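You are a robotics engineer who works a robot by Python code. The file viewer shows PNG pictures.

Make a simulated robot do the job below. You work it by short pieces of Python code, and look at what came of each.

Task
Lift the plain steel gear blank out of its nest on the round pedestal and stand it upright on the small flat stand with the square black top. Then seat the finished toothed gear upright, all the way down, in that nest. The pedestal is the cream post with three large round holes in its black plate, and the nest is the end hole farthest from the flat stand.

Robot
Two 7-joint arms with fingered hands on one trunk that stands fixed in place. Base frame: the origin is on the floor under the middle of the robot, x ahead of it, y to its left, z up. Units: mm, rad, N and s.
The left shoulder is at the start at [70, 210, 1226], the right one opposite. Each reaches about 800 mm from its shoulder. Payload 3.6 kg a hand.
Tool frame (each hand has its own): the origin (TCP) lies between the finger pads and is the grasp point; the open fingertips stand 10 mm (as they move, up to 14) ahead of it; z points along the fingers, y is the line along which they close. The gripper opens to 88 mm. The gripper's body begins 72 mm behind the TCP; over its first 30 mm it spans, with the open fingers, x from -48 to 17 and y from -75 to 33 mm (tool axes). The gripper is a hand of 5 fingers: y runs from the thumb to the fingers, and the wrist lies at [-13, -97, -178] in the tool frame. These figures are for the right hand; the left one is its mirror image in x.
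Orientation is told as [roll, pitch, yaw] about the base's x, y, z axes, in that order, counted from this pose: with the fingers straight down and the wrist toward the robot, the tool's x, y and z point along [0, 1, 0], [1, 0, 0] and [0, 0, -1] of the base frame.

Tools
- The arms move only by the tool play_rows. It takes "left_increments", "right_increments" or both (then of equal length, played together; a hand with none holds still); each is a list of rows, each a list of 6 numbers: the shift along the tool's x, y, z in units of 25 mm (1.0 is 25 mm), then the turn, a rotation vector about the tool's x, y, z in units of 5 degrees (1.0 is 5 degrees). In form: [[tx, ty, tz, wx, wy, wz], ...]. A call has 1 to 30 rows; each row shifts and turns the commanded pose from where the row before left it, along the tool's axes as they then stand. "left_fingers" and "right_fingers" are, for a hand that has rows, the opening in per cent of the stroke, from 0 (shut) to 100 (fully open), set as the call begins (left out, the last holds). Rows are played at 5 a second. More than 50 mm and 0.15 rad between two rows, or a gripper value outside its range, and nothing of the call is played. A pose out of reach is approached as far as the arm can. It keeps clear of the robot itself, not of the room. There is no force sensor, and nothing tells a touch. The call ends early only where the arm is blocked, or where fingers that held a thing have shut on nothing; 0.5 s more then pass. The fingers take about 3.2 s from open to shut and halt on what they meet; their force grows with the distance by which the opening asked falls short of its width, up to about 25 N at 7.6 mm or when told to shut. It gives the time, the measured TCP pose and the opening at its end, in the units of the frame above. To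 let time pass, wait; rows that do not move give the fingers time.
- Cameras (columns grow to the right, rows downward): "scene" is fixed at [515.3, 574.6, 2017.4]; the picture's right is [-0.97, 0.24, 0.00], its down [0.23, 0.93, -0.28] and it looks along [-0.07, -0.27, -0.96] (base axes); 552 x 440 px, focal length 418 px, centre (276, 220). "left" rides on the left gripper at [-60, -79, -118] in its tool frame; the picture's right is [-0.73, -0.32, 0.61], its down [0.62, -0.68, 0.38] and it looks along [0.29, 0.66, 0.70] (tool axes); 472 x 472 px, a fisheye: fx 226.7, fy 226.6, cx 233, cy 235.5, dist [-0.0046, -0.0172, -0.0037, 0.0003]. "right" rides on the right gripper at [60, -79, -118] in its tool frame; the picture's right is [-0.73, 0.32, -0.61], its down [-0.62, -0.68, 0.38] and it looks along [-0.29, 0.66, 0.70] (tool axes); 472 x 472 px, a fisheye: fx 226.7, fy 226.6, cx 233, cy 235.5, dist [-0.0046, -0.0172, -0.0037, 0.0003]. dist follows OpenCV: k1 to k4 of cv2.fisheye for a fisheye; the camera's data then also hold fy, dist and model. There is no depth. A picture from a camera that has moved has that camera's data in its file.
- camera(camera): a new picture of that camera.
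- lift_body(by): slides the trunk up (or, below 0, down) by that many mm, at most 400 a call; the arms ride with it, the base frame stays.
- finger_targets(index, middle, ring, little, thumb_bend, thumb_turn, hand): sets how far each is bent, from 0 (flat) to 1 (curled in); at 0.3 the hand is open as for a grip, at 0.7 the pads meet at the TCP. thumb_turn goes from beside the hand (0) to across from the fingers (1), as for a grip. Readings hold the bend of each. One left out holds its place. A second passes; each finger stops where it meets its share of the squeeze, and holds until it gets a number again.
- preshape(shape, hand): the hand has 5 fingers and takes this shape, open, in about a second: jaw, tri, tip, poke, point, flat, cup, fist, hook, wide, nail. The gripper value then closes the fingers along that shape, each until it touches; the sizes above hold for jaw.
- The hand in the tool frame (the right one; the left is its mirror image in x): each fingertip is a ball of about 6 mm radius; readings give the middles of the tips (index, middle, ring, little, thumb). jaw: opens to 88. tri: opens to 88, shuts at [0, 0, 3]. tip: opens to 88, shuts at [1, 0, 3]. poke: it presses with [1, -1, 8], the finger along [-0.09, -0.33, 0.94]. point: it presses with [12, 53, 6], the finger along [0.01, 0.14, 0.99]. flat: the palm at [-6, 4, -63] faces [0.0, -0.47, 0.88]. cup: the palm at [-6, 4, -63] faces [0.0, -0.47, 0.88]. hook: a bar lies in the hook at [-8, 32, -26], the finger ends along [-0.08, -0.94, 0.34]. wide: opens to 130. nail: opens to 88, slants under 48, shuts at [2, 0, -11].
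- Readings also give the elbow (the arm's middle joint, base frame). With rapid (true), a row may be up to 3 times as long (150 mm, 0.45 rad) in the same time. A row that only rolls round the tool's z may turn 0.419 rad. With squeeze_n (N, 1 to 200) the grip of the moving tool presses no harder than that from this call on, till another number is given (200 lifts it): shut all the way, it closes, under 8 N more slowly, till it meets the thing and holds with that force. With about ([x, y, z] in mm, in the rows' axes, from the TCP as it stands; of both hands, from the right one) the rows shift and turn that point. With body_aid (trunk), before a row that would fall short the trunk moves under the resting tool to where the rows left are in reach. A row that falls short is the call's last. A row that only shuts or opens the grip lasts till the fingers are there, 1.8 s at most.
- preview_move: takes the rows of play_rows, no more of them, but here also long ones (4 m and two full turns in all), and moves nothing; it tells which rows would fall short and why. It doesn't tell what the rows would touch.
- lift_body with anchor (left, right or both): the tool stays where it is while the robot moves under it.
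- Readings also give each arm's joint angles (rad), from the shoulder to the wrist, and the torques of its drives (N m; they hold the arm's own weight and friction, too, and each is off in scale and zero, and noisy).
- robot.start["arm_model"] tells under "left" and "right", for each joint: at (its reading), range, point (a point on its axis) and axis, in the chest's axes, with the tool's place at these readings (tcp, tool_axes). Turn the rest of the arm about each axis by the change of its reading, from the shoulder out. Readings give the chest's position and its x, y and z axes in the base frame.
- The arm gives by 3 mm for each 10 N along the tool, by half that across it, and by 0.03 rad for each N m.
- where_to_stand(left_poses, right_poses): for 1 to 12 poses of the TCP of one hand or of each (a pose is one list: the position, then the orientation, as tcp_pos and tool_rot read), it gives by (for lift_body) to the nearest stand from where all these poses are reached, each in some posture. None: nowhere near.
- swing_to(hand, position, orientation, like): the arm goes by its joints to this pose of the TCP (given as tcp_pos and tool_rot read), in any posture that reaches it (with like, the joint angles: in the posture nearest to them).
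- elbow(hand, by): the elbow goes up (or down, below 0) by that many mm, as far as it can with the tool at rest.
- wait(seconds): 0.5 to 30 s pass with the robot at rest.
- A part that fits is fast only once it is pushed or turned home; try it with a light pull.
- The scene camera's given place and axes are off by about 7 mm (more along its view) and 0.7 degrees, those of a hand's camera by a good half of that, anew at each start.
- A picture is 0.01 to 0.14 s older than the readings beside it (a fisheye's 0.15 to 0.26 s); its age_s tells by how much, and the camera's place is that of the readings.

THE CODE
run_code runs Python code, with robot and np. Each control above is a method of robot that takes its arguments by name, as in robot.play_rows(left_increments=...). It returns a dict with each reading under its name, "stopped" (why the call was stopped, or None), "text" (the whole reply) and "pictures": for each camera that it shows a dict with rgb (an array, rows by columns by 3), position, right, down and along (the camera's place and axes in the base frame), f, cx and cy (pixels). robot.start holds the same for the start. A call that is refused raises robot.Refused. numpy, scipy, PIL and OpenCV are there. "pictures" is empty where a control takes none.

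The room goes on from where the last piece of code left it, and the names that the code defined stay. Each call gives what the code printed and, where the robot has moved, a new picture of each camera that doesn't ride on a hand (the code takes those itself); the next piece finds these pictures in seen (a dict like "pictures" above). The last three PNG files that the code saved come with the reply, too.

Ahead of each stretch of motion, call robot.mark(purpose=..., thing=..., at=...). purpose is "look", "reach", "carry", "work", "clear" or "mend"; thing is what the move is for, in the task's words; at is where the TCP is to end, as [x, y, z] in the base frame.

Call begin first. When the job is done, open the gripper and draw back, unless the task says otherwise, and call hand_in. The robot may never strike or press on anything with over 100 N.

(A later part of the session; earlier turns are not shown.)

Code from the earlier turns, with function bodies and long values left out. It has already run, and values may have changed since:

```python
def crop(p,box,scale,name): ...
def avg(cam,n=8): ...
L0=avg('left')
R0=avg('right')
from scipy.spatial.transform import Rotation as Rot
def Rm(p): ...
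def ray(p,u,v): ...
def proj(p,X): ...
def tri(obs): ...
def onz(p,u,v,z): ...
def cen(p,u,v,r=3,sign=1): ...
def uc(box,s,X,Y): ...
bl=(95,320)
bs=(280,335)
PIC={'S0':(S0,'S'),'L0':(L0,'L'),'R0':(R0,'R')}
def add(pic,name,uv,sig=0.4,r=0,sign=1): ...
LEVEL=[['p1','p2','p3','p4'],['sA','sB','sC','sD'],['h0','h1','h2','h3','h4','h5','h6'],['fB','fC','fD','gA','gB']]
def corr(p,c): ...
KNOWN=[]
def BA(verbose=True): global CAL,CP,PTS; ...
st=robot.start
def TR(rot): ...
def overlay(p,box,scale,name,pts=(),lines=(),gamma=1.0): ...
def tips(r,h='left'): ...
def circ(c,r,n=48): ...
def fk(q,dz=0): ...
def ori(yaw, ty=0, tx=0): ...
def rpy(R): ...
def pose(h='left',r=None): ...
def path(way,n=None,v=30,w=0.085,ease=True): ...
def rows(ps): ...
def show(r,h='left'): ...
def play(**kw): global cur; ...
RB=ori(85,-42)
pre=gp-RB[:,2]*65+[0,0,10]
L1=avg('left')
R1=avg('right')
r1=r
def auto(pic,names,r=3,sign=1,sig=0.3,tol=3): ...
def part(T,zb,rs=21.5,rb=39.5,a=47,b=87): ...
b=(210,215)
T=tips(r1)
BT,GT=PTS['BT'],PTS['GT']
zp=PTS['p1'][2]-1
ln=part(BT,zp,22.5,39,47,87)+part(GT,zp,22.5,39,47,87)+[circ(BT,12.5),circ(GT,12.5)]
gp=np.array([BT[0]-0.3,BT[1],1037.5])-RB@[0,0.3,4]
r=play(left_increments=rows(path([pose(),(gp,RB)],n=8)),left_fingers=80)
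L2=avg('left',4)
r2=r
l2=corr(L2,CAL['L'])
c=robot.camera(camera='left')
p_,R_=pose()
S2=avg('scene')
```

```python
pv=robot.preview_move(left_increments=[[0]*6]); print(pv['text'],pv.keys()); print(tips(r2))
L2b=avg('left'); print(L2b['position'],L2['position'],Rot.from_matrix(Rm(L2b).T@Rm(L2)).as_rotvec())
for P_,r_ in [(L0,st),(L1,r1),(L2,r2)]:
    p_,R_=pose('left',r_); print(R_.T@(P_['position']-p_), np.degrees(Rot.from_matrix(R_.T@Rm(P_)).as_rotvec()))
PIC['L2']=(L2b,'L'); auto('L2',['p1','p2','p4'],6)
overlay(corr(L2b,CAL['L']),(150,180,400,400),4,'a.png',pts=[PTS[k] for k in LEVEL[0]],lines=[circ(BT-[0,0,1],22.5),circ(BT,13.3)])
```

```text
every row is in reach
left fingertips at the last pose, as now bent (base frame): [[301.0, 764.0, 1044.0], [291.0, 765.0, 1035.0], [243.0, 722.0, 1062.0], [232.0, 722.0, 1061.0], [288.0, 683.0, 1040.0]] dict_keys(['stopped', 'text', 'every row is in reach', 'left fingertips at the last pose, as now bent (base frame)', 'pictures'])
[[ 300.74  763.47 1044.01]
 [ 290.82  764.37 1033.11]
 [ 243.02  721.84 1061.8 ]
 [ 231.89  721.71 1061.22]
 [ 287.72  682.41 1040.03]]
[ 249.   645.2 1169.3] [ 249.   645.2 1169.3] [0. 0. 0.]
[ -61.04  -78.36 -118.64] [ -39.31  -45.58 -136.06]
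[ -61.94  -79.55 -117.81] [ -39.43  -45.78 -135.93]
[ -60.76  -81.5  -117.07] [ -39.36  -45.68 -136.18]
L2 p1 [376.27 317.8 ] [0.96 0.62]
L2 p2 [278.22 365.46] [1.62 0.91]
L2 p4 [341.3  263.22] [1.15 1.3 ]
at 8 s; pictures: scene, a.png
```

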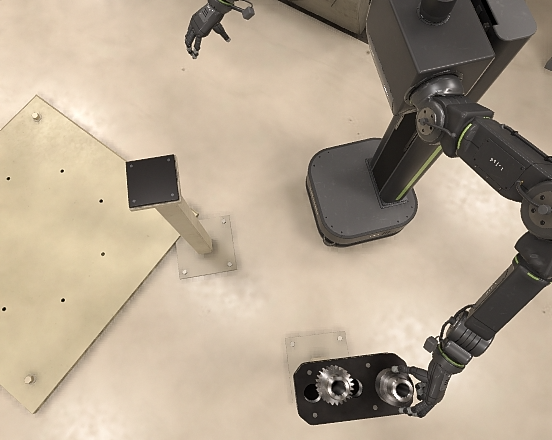

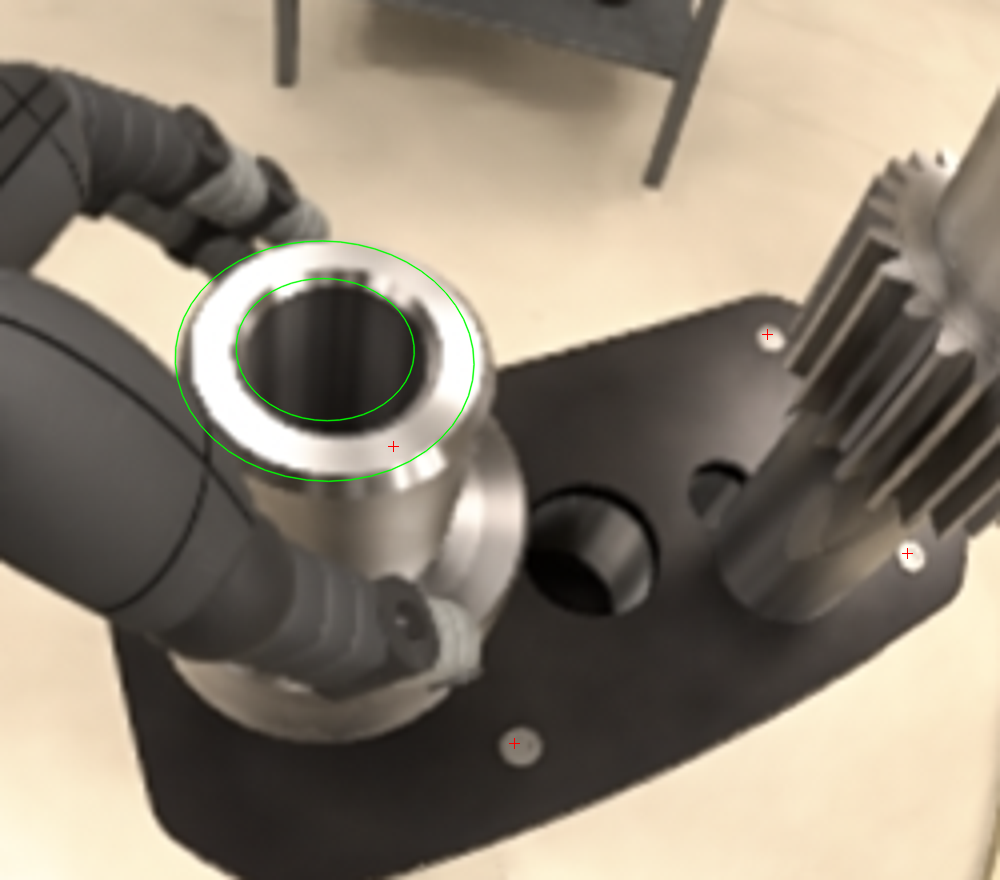

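```python
MT={'left':(np.array([-60.,-79,-118]),Rot.from_matrix([pose('left',r_)[1].T@Rm(P_) for P_,r_ in [(L0,st),(L1,r1),(L2,r2)]]).mean().as_matrix()),
    'right':(np.array([60.,-79,-118]),Rot.from_matrix([pose('right',r_)[1].T@Rm(P_) for P_,r_ in [(R0,st),(R1,r1)]]).mean().as_matrix())}
def fix(P,r,h='left'):
    p_,R_=pose(h,r); q=dict(P); q['position']=p_+R_@MT[h][0]; q['right'],q['down'],q['along']=(R_@MT[h][1]).T; return q
add('L2','BT',uc((150,180),4,333,356),0.6)
BA(False)
for k,P_,r_,h in [('L0',L0,st,'left'),('L1',L1,r1,'left'),('L2',L2b,r2,'left'),('R0',R0,st,'right'),('R1',R1,r1,'right')]: PIC[k]=(fix(P_,r_,h),k[0])
BA()
BT,GT=PTS['BT'],PTS['GT']; zp=PTS['p1'][2]-1
overlay(CP['L2'],(150,180,400,400),4,'a.png',pts=[PTS[k] for k in LEVEL[0]]+list(tips(r2)),lines=[circ(BT,22.5),circ(BT,13.8)])
p_,R_=pose(); print('axis in tool', R_.T@(np.r_[BT[:2],1038]-p_))
```

```text
rms 0.4210987109906956
S [-2.67 -7.65  1.04] [-0.19 -0.68  0.06]
L [ 2.8  -3.28  4.13] [-0.03  0.21  0.13]
R [-1.89  3.21  0.18] [-0.15 -0.06  0.11]
BT [ 288.96  723.31 1059.32] [0.72 0.99 1.47]
GT [ 425.25  680.7  1107.9 ] [0.99 0.93 1.18]
b2 [1652.95  462.75   39.93] [11.73  3.88 13.36]
b3 [2225.03 -242.76   60.07] [95.7  25.18 62.17]
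fB [659.53 -59.7   19.68] [3.72 3.58 6.94]
fC [673.91 160.06  19.68] [3.68 3.12 6.94]
fD [893.37 145.9   19.68] [4.32 3.23 6.94]
gA [471.65 588.63  19.68] [3.57 3.13 6.94]
gB [252.62 613.36  19.68] [3.41 3.1  6.94]
h0 [1411.02 -513.7    39.2 ] [6.29 4.8  6.32]
h1 [1235.65 -302.85   39.2 ] [5.36 3.77 6.32]
h2 [1259.6   -30.59   39.2 ] [5.33 2.86 6.32]
h3 [1469.79  145.39   39.2 ] [6.25 2.6  6.32]
h4 [1743.08  121.38   39.2 ] [7.65 2.94 6.32]
h5 [1920.67  -88.29   39.2 ] [9.23 3.98 6.32]
h6 [1896.74 -361.36   39.2 ] [9.3  5.17 6.32]
p1 [467.13 653.31 933.23] [0.91 0.83 1.25]
p2 [323.15 670.35 933.19] [0.67 0.76 1.26]
p3 [334.76 766.01 933.19] [0.85 1.04 1.26]
p4 [478.6  748.33 933.19] [0.97 0.97 1.26]
sA [826.15 -15.9  892.63] [2.1  1.34 1.54]
sB [716.45  -8.61 892.64] [1.82 1.18 1.54]
sC [723.89 101.11 892.63] [1.75 1.1  1.54]
sD [833.77  93.75 892.65] [2.   1.21 1.55]
rms 0.40072576979942465
axis in tool [ 3.06 -0.45  2.49]
at 8 s; pictures: a.png
```

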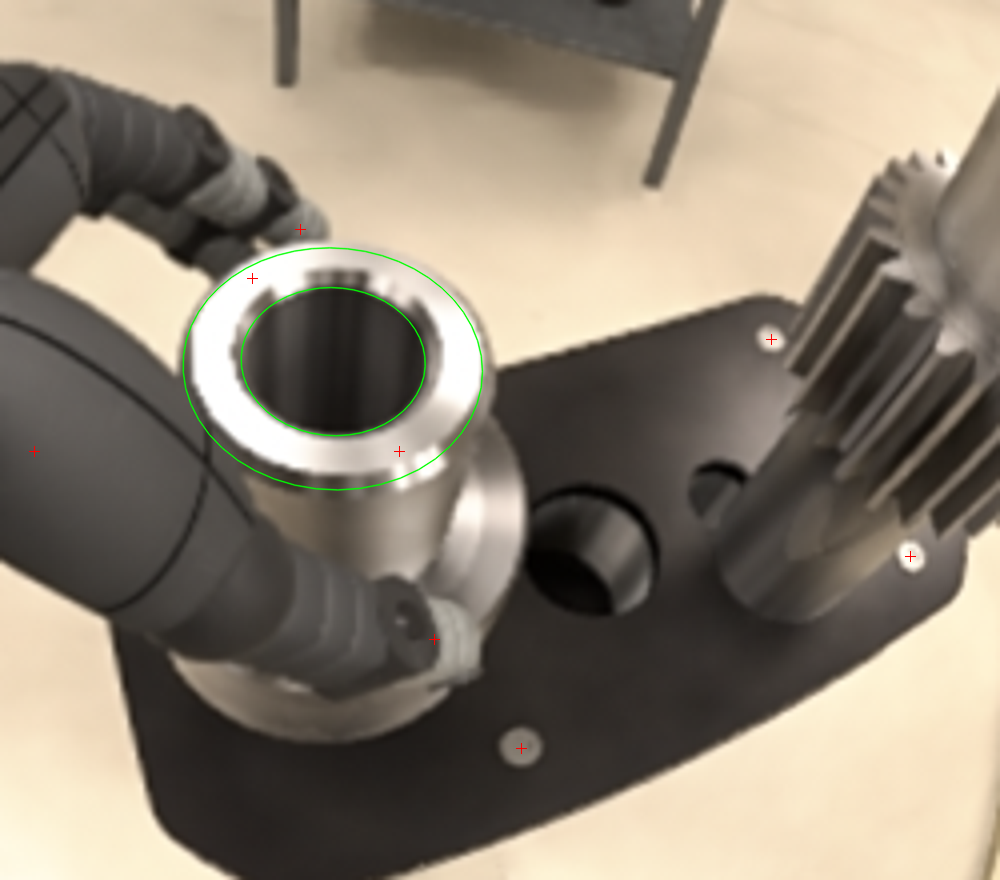

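```python
CMD=(gp+(pre-pose('left',r1)[0]),RB)
r=play(left_increments=[[0]*6],left_fingers=0); show(r); r3=r
L3=fix(avg('left',4),r)
overlay(corr(L3,CAL['L']),(150,180,400,400),4,'a.png',pts=[PTS[k] for k in LEVEL[0]]+list(tips(r)),lines=[circ(BT,22.5),circ(BT,13.8)])
print(np.linalg.norm((tips(r)-BT)[:,:2],axis=1))
```

```text
t 10.9 stopped None
  tcp_pos [290.1, 723.8, 1041.6]
  tool_rot [-0.736, -0.002, 1.483]
  width 35.6
  bend [0.53, 0.52, 0.99, 1.0, 0.55, 1.0]
  fingertips [[-7.4, 24.9, 3.4], [8.1, 26.1, 2.8], [21.0, -5.8, -51.0], [29.6, -5.9, -56.8], [-0.3, -27.8, 3.2]]
  joint angles [0.309, 2.196, -1.386, 1.698, -0.965, -0.251, -1.997]
  joint torques [0.73, 13.92, 2.77, -3.58, 0.14, -0.69, 0.01]
  elbow [29.3, 472.3, 1375.9]
  chest [2.3, 1.3, 1226.7]
[26.97 26.87 49.   59.22 27.43]
at 11 s; pictures: scene, a.png
```

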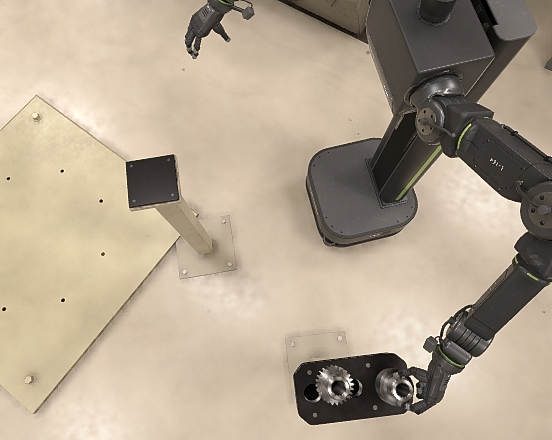

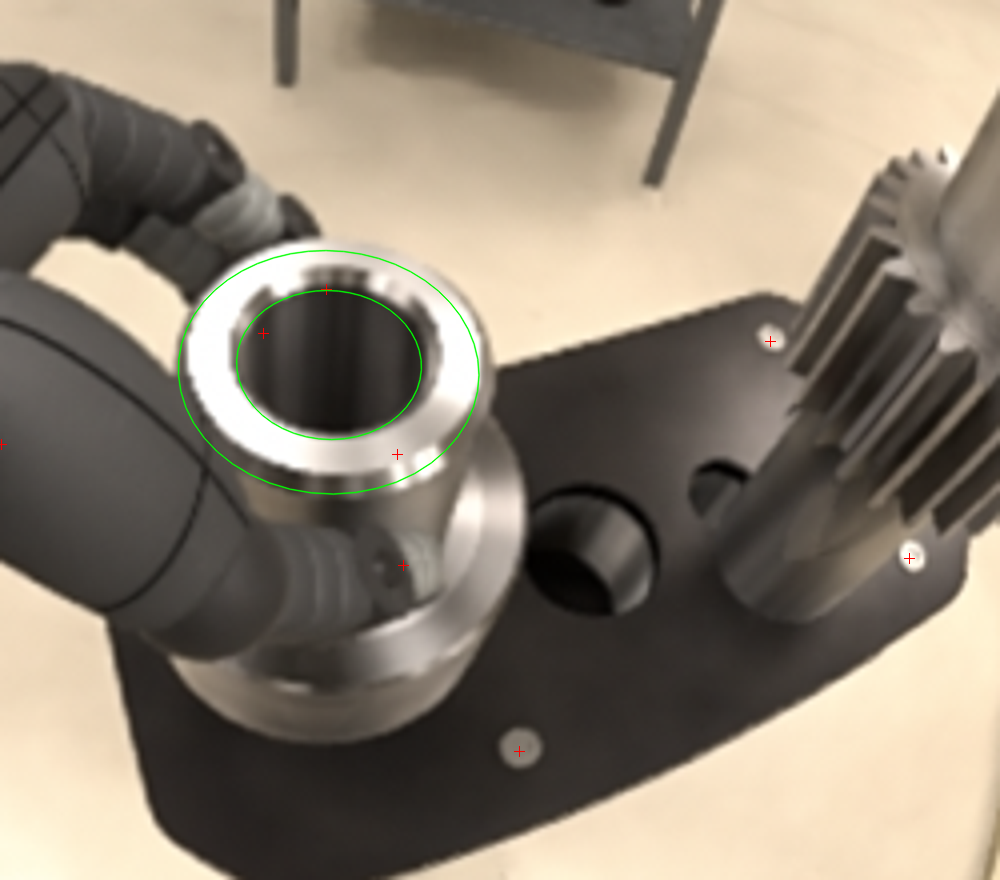

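```python
SC=np.mean([PTS[k] for k in LEVEL[1]],0)
robot.mark(purpose='carry',thing='plain steel gear blank',at=[float(SC[0]),float(SC[1]),1050.])
def go(way,n=None,fingers=None,**kw):
    global CMD
    ps=path([CMD]+way,n=n,**kw); a=dict(left_increments=rows(ps))
    if fingers is not None: a['left_fingers']=fingers
    r=play(**a); CMD=ps[-1]; show(r); print('  cmd',CMD[0],'err',pose()[0]-CMD[0],np.degrees(Rot.from_matrix(pose()[1]@CMD[1].T).as_rotvec())); return r
r4=go([(CMD[0]+[0,0,30],RB)],n=6)
L4=fix(avg('left',4),r4)
d=pose()[0]-pose('left',r3)[0]
overlay(corr(L4,CAL['L']),(150,180,400,400),4,'a.png',pts=[PTS[k] for k in LEVEL[0]]+list(tips(r4)),lines=[circ(BT+d,22.5),circ(BT+d,13.8)])
```

```text
t 13.3 stopped stopped in row 6 (left hand): the held thing left the tool; the commanded pose is now the measured one
  tcp_pos [294.2, 731.0, 1079.3]
  tool_rot [-0.748, -0.018, 1.484]
  width 13.2
  bend [0.71, 0.67, 1.0, 1.0, 0.67, 1.0]
  fingertips [[-7.2, 7.4, 0.9], [7.6, 9.2, 1.8], [20.9, -3.7, -55.8], [30.7, -5.3, -60.3], [-2.3, 4.9, -5.0]]
  joint angles [0.363, 2.262, -1.356, 1.703, -1.005, -0.173, -1.965]
  joint torques [1.11, 13.34, 3.4, -1.48, -0.14, -0.2, 0.01]
  elbow [14.9, 464.0, 1389.9]
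  chest [2.1, 3.1, 1225.7]
  cmd [ 290.18  724.16 1070.25] err [4.02 6.84 9.05] [ 0.95 -0.94  0.02]
at 14 s; pictures: scene, a.png
```

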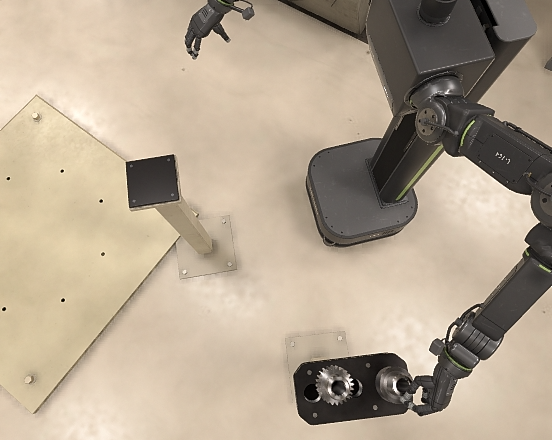

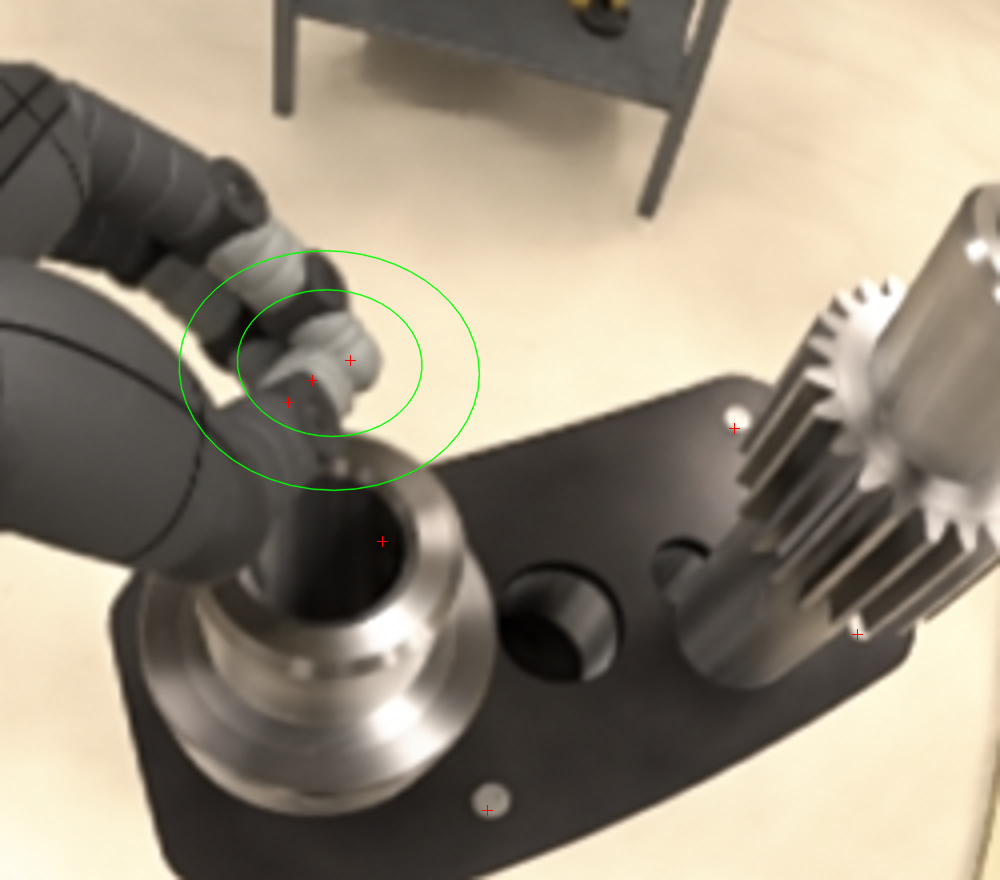

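```python
pv=robot.preview_move(left_increments=[[0]*6]); print(pv['text']); print(tips(r4))
for r_ in [st,r1,r2,r3,r4]:
    p,R_,P=fk(np.array(r_['left_joint angles'])); print(p-pose('left',r_)[0],np.degrees(Rot.from_matrix(R_@pose('left',r_)[1].T).as_rotvec()))
# finger joints of the open hand in the tool frame
p_,R_=pose('left',st)
def ontool(P,r_,uv,x):
    p_,R_=pose('left',r_); o=R_.T@(P['position']-p_); d=R_.T@ray(P,*uv); return o+d*(x-o[0])/d[0]
for n,s_,x in [('tip',(397,207),-5),('dip',(355,190),-5),('pip',(280,160),-5),('mcp',(110,125),-5),('thip',(560,770),0),('thmp',(380,690),0)]: print(n,ontool(CP['L0'],st,uc((140,190),5,*s_),x))
S4=avg('scene')
overlay(corr(S4,CAL['S']),(280,335,465,435),5,'a.png',lines=[circ(BT,13.3),circ(GT,13.3)])
PL=[onz(CP['S0'],*uc(bs,7,*s_),zp) for s_ in [(95,280),(165,197),(790,122),(882,185),(935,470),(875,548),(220,632),(132,563)]]; print(np.array(PL))
overlay(CP['L0'],(135,405,235,465),10,'b.png',lines=[circ([*BT[:2],z],39) for z in (1011,970)]+[circ([*BT[:2],zp],22.5)],gamma=0.7)
for yaw in (85,100,115):
  for dz in (100,150,200):
    RB2=ori(yaw,-90); RS2=ori(48,-90); up=np.array([0,0,dz])
    g=np.array([*BT[:2],984.])+RB2[:,2]*4+up
    way=[pose(),(g-RB2[:,2]*70,RB2),(g,RB2),(g+[0,0,75],RB2),(np.array([340,560,g[2]+80]),ori(yaw-15,-90)),(SC+up+[0,0,140],RS2),(SC+up+[0,0,98],RS2)]
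    print(yaw,dz,robot.preview_move(left_increments=rows(way))['text'].split('left fingertips')[0])
```

```text
every row is in reach
left fingertips at the last pose, as now bent (base frame): [[301.0, 733.0, 1079.0], [290.0, 734.0, 1068.0], [244.0, 724.0, 1097.0], [234.0, 724.0, 1094.0], [293.0, 717.0, 1074.0]]
[[ 300.7   737.78 1083.67]
 [ 290.68  740.66 1072.98]
 [ 240.76  731.45 1105.92]
 [ 230.42  730.81 1102.52]
 [ 292.91  735.94 1084.62]]
[-2.92 -0.97  2.38] [ 0.18 -0.04 -0.02]
[-1.43 -0.28  3.32] [ 0.16 -0.11 -0.02]
[-2.65 -0.24  2.29] [ 0.09 -0.12  0.06]
[-3.15 -0.34  2.59] [ 0.09 -0.12  0.06]
[-4.1  -3.11  3.16] [ 0.2  -0.16  0.16]
tip [-5.   49.72  3.34]
dip [-5.   47.07 -7.68]
pip [ -5.    42.8  -24.98]
mcp [ -5.    28.09 -57.03]
thip [  0.   -43.62  -5.64]
thmp [  0.   -35.39 -31.82]
[[506.17 649.6  932.23]
 [475.54 628.75 932.23]
 [254.89 655.96 932.23]
 [230.12 683.61 932.23]
 [241.92 775.86 932.23]
 [269.58 794.44 932.23]
 [492.53 767.97 932.23]
 [516.14 740.33 932.23]]
85 100 every row is in reach

85 150 every row is in reach

85 200 left hand would fall short: row 5, 6 (row 5: joint 1, 2 at its end (1 is at the shoulder); short by 102.0 mm and 0.052 rad; another posture of the arm reaches the last pose; with body_aid the robot looks for a place from which the rows are in reach)

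100 100 every row is in reach

100 150 left hand would fall short: row 5, 6 (row 5: joint 1, 2 at its end (1 is at the shoulder); short by 132.0 mm and 0.122 rad; another posture of the arm reaches the last pose; with body_aid the robot looks for a place from which the rows are in reach)

100 200 left hand would fall short: row 5, 6 (row 5: joint 1, 2 at its end (1 is at the shoulder); short by 108.0 mm and 0.105 rad; another posture of the arm reaches the last pose; with body_aid the robot looks for a place from which the rows are in reach)

115 100 left hand would fall short: row 5 (row 5: joint 4 at its end (1 is at the shoulder); short by 604.0 mm and 0.82 rad; another posture of the arm reaches the last pose; with body_aid the robot looks for a place from which the rows are in reach)

115 150 left hand would fall short: row 5, 6 (row 5: joint 4 at its end (1 is at the shoulder); short by 658.0 mm and 0.873 rad; another posture of the arm reaches the last pose; with body_aid the robot looks for a place from which the rows are in reach)

115 200 left hand would fall short: row 5, 6 (row 5: joint 4 at its end (1 is at the shoulder); short by 654.0 mm and 0.873 rad; another posture of the arm reaches the last pose; with body_aid the robot looks for a place from which the rows are in reach)
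at 14 s; pictures: scene, a.png, b.png
```

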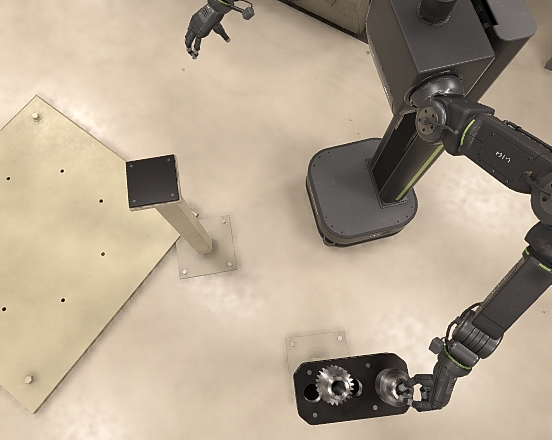

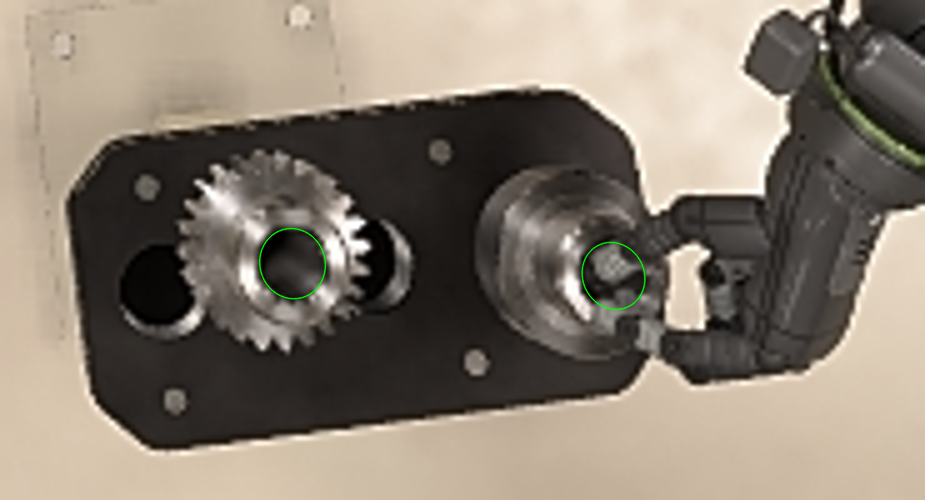

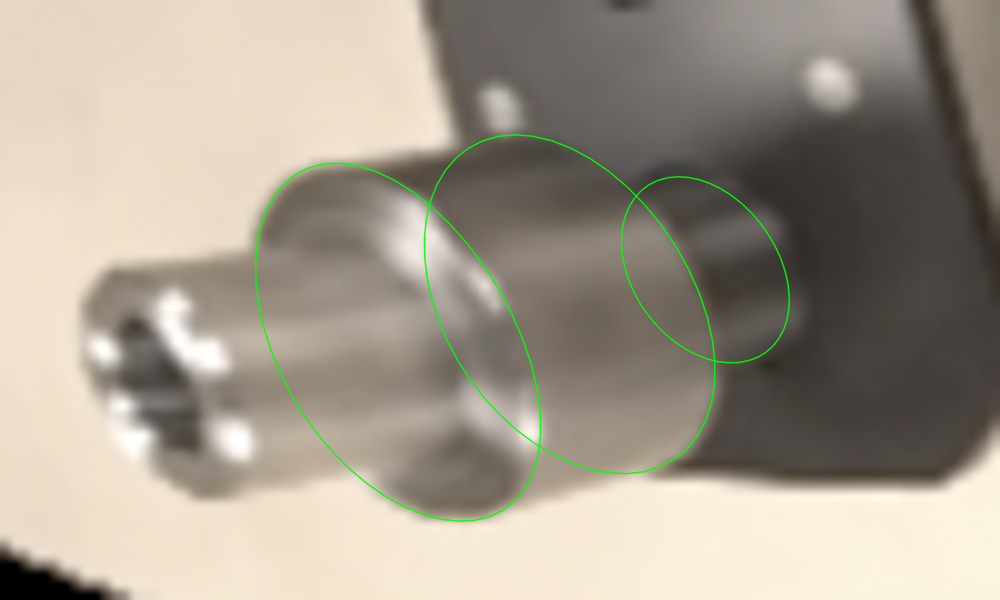

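```python
def campose(h='left'):
    P=robot.camera(camera=h)['pictures'][h]; R_=Rm(P)@MT[h][1].T; return P['position']-R_@MT[h][0],R_
CMD=campose(); print(CMD[0],rpy(CMD[1]))
RB2=ori(85,-90); g2=np.array([*BT[:2],984.])+RB2[:,2]*3
robot.mark(purpose='mend',thing='plain steel gear blank',at=[float(x) for x in g2])
pre2=g2-RB2[:,2]*68+[0,0,5]
r=go([(pre2+[0,0,130],RB2)],n=13,fingers=100)
cur=robot.preshape(shape='wide',hand='left'); show(cur)
if np.linalg.norm(pose()[0]-CMD[0])<9 and pose()[0][2]-130>983:
    cur=robot.lift_body(by=-130); show(cur); CMD=(CMD[0]-[0,0,130],CMD[1])
r5=cur; cp_=campose(); print(cp_[0],rpy(cp_[1]))
L5=fix(avg('left'),r5); R5=fix(avg('right'),r5,'right')
overlay(corr(L5,CAL['L']),(150,150,450,420),3.5,'a.png',pts=[PTS[k] for k in LEVEL[0]]+list(tips(r5)),lines=[circ(BT,22.5),circ([*BT[:2],1011],39),circ([*BT[:2],970],39)])
crop(R5,(0,0,472,472),1.5,'b.png')
```

```text
[ 292.61  726.21 1077.09] [-0.74 -0.01  1.49]
t 17.4 stopped None
  tcp_pos [223.6, 727.7, 1117.1]
  tool_rot [-1.574, 0.002, 1.485]
  width 81.4
  bend [0.3, 0.3, 0.95, 0.96, 0.33, 0.97]
  fingertips [[-7.9, 50.1, 2.2], [7.1, 50.3, 3.1], [21.4, -6.6, -46.9], [31.2, -5.9, -51.8], [-0.4, -50.3, 1.5]]
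  joint angles [1.154, 2.274, -1.97, 1.625, -1.653, -0.752, -1.279]
  joint torques [-2.75, 5.29, 5.12, -1.59, 0.19, -0.7, 0.06]
  elbow [-97.1, 461.7, 1287.2]
  chest [1.8, 1.3, 1225.9]
  cmd [ 224.21  728.98 1119.  ] err [-0.61 -1.28 -1.9 ] [-0.13 -0.17  0.08]
t 18.3 stopped None
  tcp_pos [223.9, 727.7, 1117.1]
  tool_rot [-1.574, 0.002, 1.487]
  width 127.6
  bend [0.12, 0.16, 0.18, 0.17, 0.0, 1.0]
  fingertips [[-5.1, 70.0, -12.3], [8.5, 69.3, -10.3], [23.4, 64.2, -10.2], [39.2, 57.2, -23.2], [2.1, -69.8, -12.1]]
  joint angles [1.154, 2.274, -1.969, 1.625, -1.653, -0.75, -1.279]
  joint torques [-3.14, 6.12, 5.26, -1.72, 0.19, -0.69, -0.07]
  elbow [-97.1, 461.7, 1287.2]
  chest [1.8, 1.3, 1225.9]
t 20.3 stopped None
  tcp_pos [223.4, 728.1, 988.4]
  tool_rot [-1.574, 0.003, 1.487]
  width 129.9
  bend [0.13, 0.15, 0.12, 0.0, 0.0, 1.0]
  fingertips [[-5.0, 70.8, -13.1], [9.4, 71.7, -10.3], [23.8, 70.5, -14.7], [39.1, 66.3, -33.6], [0.3, -70.6, -13.4]]
  joint angles [1.161, 2.279, -1.963, 1.628, -1.66, -0.74, -1.278]
  joint torques [-2.91, 5.15, 4.94, -1.97, 0.07, -0.8, -0.07]
  elbow [-98.0, 460.4, 1160.2]
  chest [1.5, 1.1, 1096.3]
[224.08 727.23 989.2 ] [-1.57  0.    1.48]
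at 20 s; pictures: scene, a.png, b.png
```

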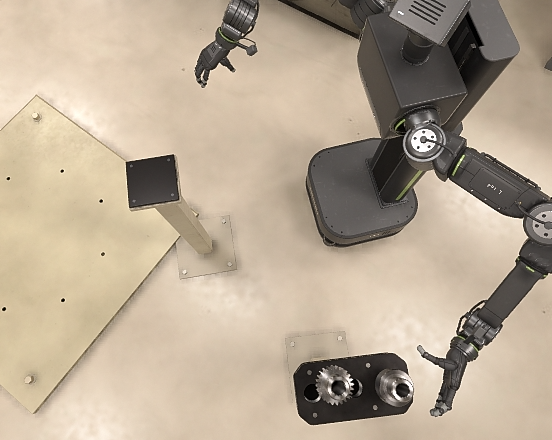

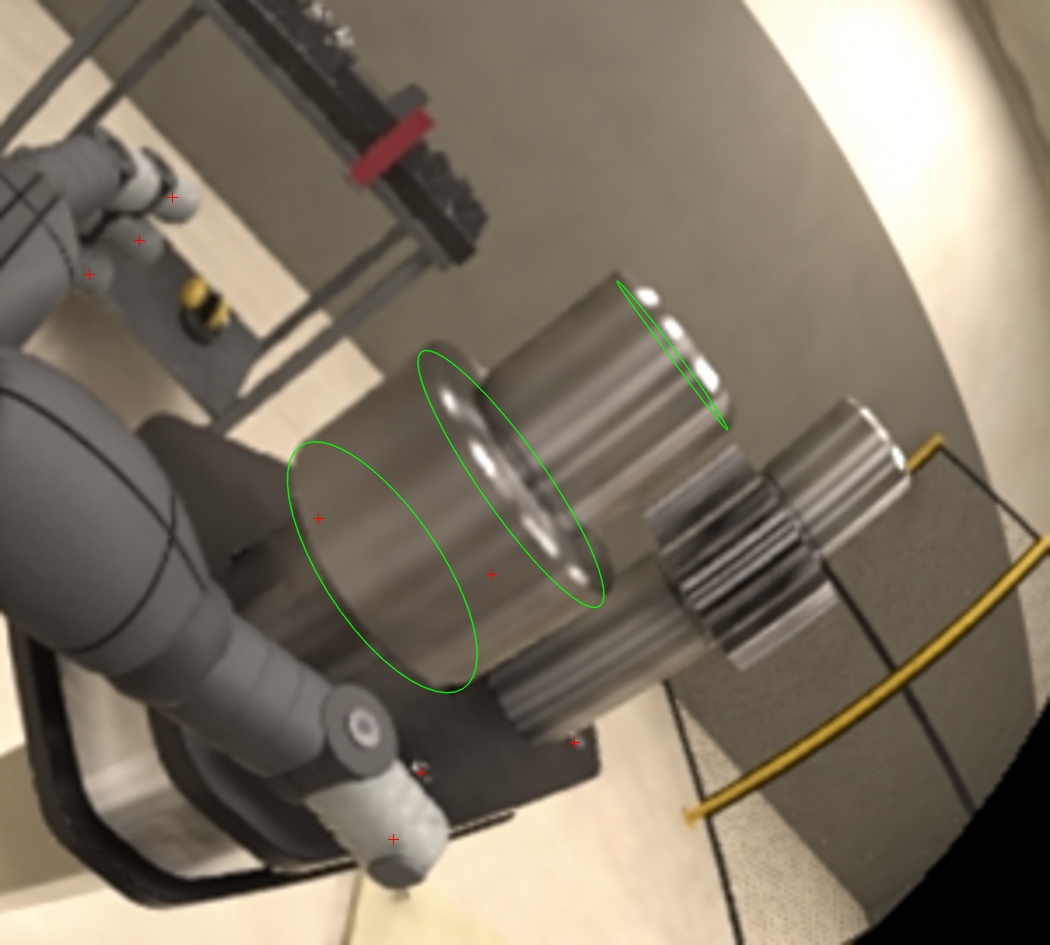

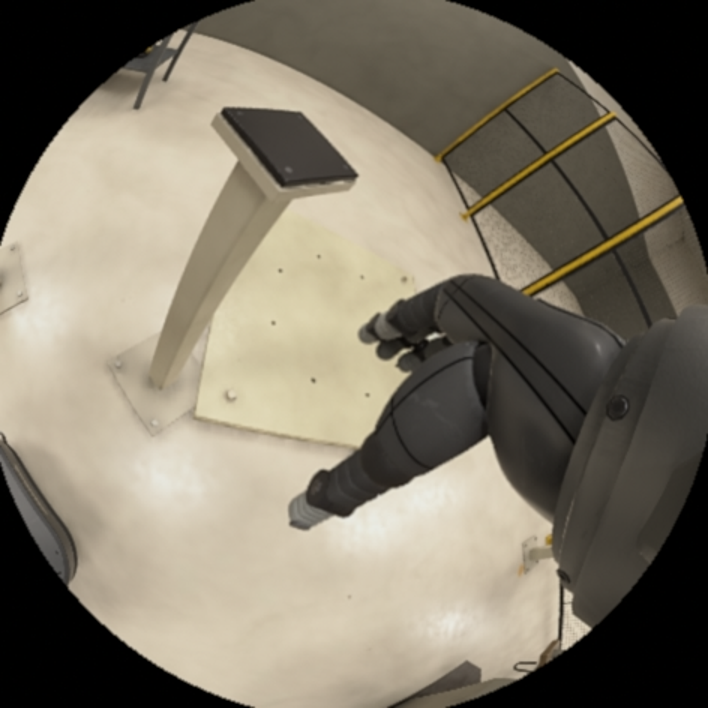

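```python
PIC['L5']=(L5,'L');PIC['R5']=(R5,'R')
auto('R5',['h0','h1','h2','h3','h4','h5'],3,-1); auto('R5',['sB','sC'],2,sig=0.5,tol=1.5)
add('L5','p2',uc((150,150),3.5,421,770),0.7)
BA(False); BT,GT=PTS['BT'],PTS['GT']; zp=PTS['p1'][2]-1; SC=np.mean([PTS[k] for k in LEVEL[1]],0); print(BT,GT,zp,SC,CAL['L'])
def sil(P,c,r,z0,z1):
    d=np.array(c[:2])-P['position'][:2]; D=np.linalg.norm(d); a=np.arctan2(d[1],d[0]); b=np.pi/2+np.arcsin(r/D)
    return [np.array([[c[0]+r*np.cos(a+s*b),c[1]+r*np.sin(a+s*b),z] for z in np.linspace(z0,z1,8)]) for s in (1,-1)]
P=CP['L5']
ln=sil(P,BT,23,1016,1060)+sil(P,BT,38.5,971,1012)+sil(P,BT,23,zp,965)+[circ([*BT[:2],zp],26)]+sil(P,GT,23,zp,1020)+sil(P,GT,23,1063,1108)+[circ([*GT[:2],zp],23),circ([*GT[:2],1020],39),circ([*GT[:2],1111],21),circ([*BT[:2],1062],21)]
overlay(P,(190,215,420,400),4.5,'a.png',lines=ln,gamma=0.7)
overlay(P,(195,280,335,380),7,'b.png',gamma=0.55)
RS2=ori(48,-90)
way=[CMD,(g2,RB2),(g2+[0,0,75],RB2),(np.array([340,560,g2[2]+80]),ori(75,-90)),(SC+[0,0,140],RS2),(SC+[0,0,98],RS2)]
print(robot.preview_move(left_increments=rows(way))['text'])
```

```text
R5 h0 [244.63 262.82] [-0.13  0.05]
R5 h1 [208.58 252.89] [-0.12  0.25]
R5 h2 [181.84 214.69] [0.01 0.23]
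R5 h3 [186.41 179.88] [0.01 0.11]
R5 h4 [212.2  170.46] [-0.11  0.16]
R5 h5 [241.05 184.39] [-0.1  -0.02]
R5 sB [192.7  112.64] [-0.83  0.07]
R5 sC [160.37  74.92] [-0.97  0.16]
rms 0.3903378851523583
[ 288.9   723.28 1059.62] [ 425.15  680.62 1108.12] 932.5060825596728 [774.48  42.7  892.74] [ 2.8  -3.35  3.9  -0.    0.    0.  ]
every row is in reach
left fingertips at the last pose, as now bent (base frame): [[811.0, 102.0, 995.0], [813.0, 101.0, 981.0], [810.0, 104.0, 966.0], [793.0, 112.0, 951.0], [716.0, -3.0, 989.0]]
at 20 s; pictures: scene, a.png, b.png
```

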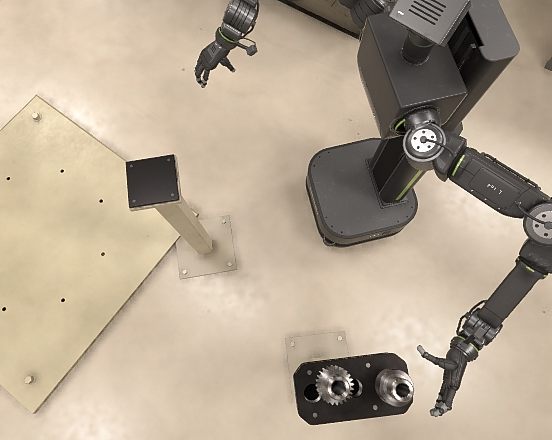

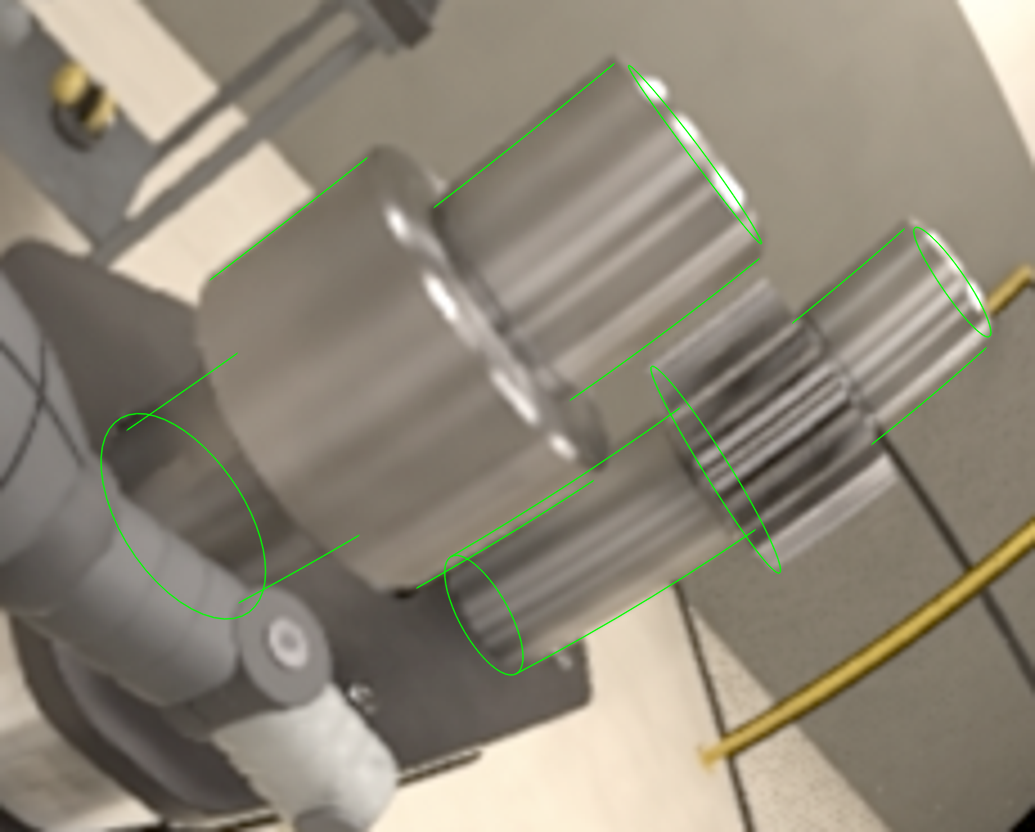

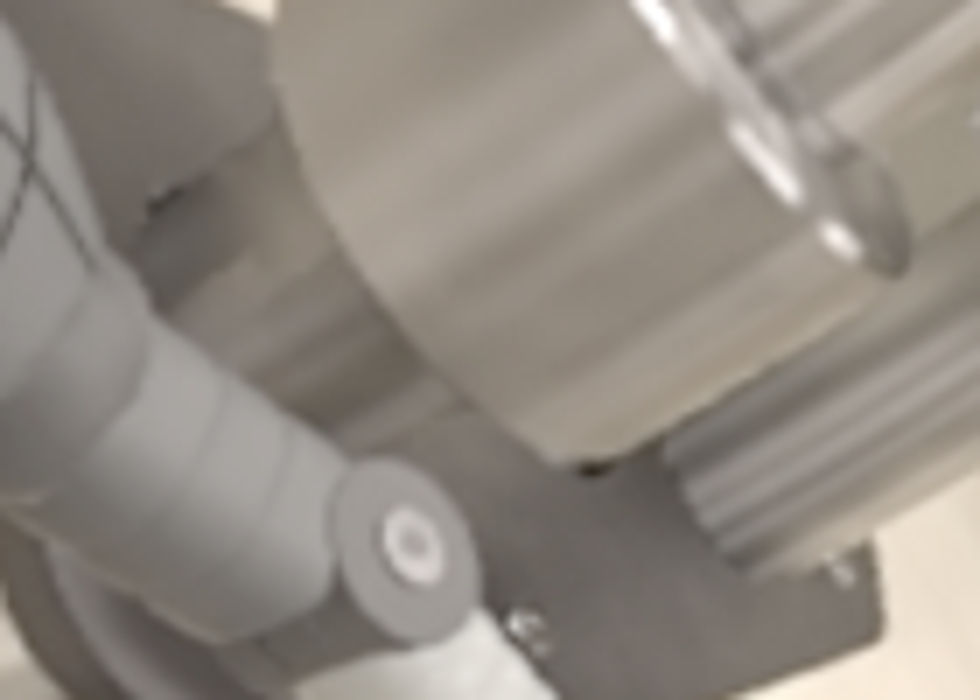

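```python
g2=np.array([*BT[:2],984.])+RB2[:,2]*2.5
robot.mark(purpose='reach',thing='plain steel gear blank',at=[float(x) for x in g2])
r6=go([(g2,RB2)],n=8,fingers=78)
cp_=campose(); print(cp_[0],rpy(cp_[1])); print(tips(r6))
L6=fix(avg('left',4),r6); S6=avg('scene',4)
def blank_lines(P,c,dz=0): return sil(P,c,23,1016+dz,1060+dz)+sil(P,c,38.5,971+dz,1012+dz)+[circ([*c[:2],1062.5+dz],21),circ([*c[:2],970.5+dz],38.5)]
P=corr(L6,CAL['L'])
overlay(P,(130,130,430,400),3.5,'a.png',pts=[PTS[k] for k in LEVEL[0]]+list(tips(r6)),lines=blank_lines(P,BT),gamma=0.8)
overlay(corr(S6,CAL['S']),(365,345,465,430),9,'b.png',tips(r6),lines=[circ(BT,13.3)])
```

```text
t 22.3 stopped None
  tcp_pos [290.6, 720.7, 982.4]
  tool_rot [-1.574, 0.002, 1.487]
  width 100.6
  bend [0.26, 0.26, 0.25, 0.19, 0.06, 0.97]
  fingertips [[-6.0, 56.4, -1.5], [9.6, 55.8, 0.3], [23.1, 56.8, -2.7], [37.0, 55.0, -20.8], [0.1, -57.0, -2.9]]
  joint angles [1.213, 2.169, -1.904, 1.653, -1.475, -0.639, -1.496]
  joint torques [-1.2, 4.75, 5.55, -1.1, 0.05, -0.76, -0.04]
  elbow [-73.6, 478.2, 1137.0]
  chest [1.7, 1.2, 1096.4]
  cmd [291.39 723.06 984.  ] err [-0.79 -2.36 -1.6 ] [-0.13 -0.17  0.2 ]
[290.73 721.96 984.04] [-1.57  0.    1.48]
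[[293.81 777.04 988.28]
 [295.6  776.26 972.69]
 [292.73 777.47 959.18]
 [274.59 777.16 945.22]
 [282.94 664.14 982.4 ]]
at 22 s; pictures: scene, a.png, b.png
```

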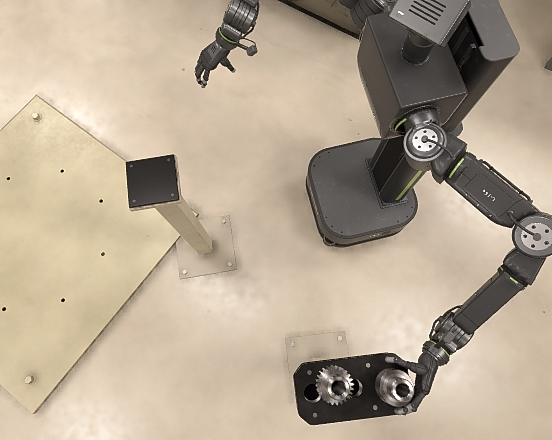

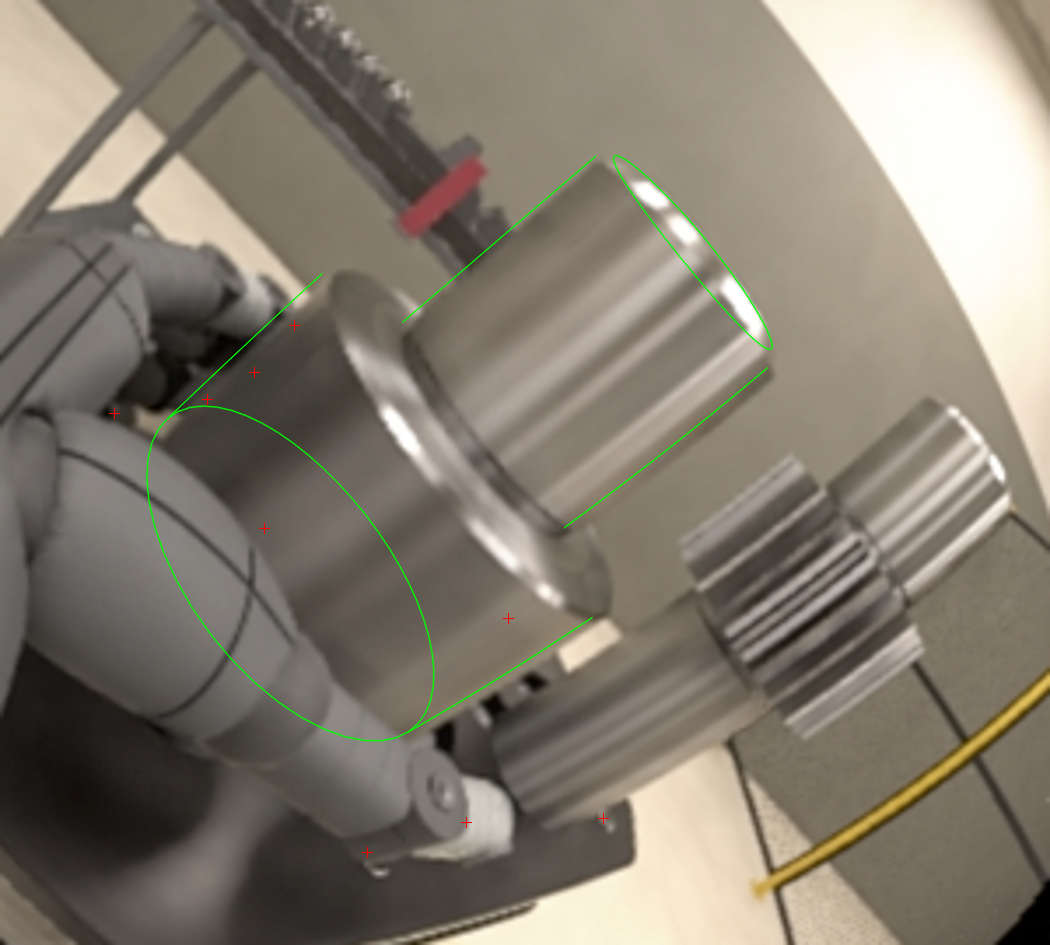

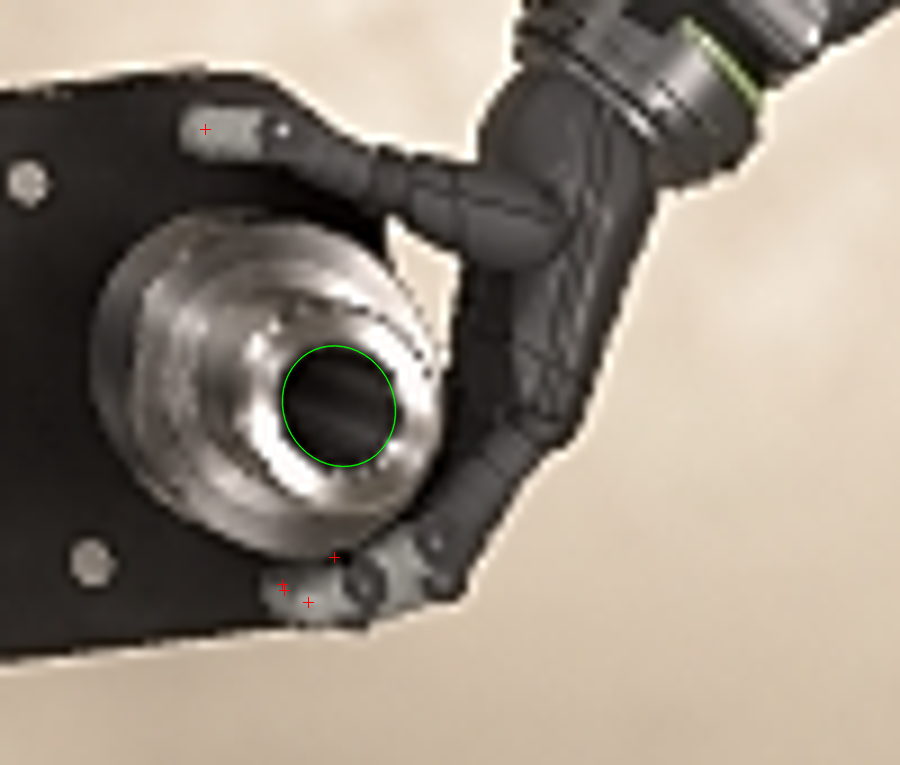

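```python
tgt=(CMD[0]+[0.5,1.8,1.0],RB2)
r7=play(left_increments=rows([CMD,tgt])+[[0]*6]*12,left_fingers=0); CMD=tgt; show(r7)
cp_=campose(); print(cp_[0],rpy(cp_[1])); print(tips(r7)); print(np.linalg.norm((tips(r7)-BT)[:,:2],axis=1))
L7=fix(avg('left',4),r7); S7=avg('scene',4)
P=corr(L7,CAL['L'])
overlay(P,(130,130,430,400),3.5,'a.png',pts=[PTS[k] for k in LEVEL[0]]+list(tips(r7)),lines=blank_lines(P,BT),gamma=0.8)
overlay(corr(S7,CAL['S']),(365,345,465,430),9,'b.png',tips(r7),lines=[circ(BT,13.3)])
```

```text
t 25.0 stopped None
  tcp_pos [290.7, 723.2, 984.6]
  tool_rot [-1.574, 0.002, 1.483]
  width 74.9
  bend [0.37, 0.37, 0.43, 0.43, 0.35, 0.98]
  fingertips [[-4.9, 42.3, 2.4], [8.7, 42.8, 2.8], [22.8, 36.7, 0.4], [36.0, 36.8, -11.0], [-0.5, -41.3, 3.5]]
  joint angles [1.21, 2.166, -1.901, 1.644, -1.484, -0.639, -1.482]
  joint torques [-1.26, 5.17, 6.44, -1.78, 0.16, -0.91, 0.02]
  elbow [-71.4, 477.8, 1140.1]
  chest [1.4, 1.0, 1096.4]
[291.35 721.26 983.55] [-1.57  0.    1.48]
[[296.78 765.14 989.42]
 [297.27 765.57 975.82]
 [294.39 759.67 961.73]
 [283.08 760.74 948.49]
 [290.56 681.75 985.19]]
[42.6  43.11 36.81 37.91 41.56]
at 25 s; pictures: scene, a.png, b.png
```

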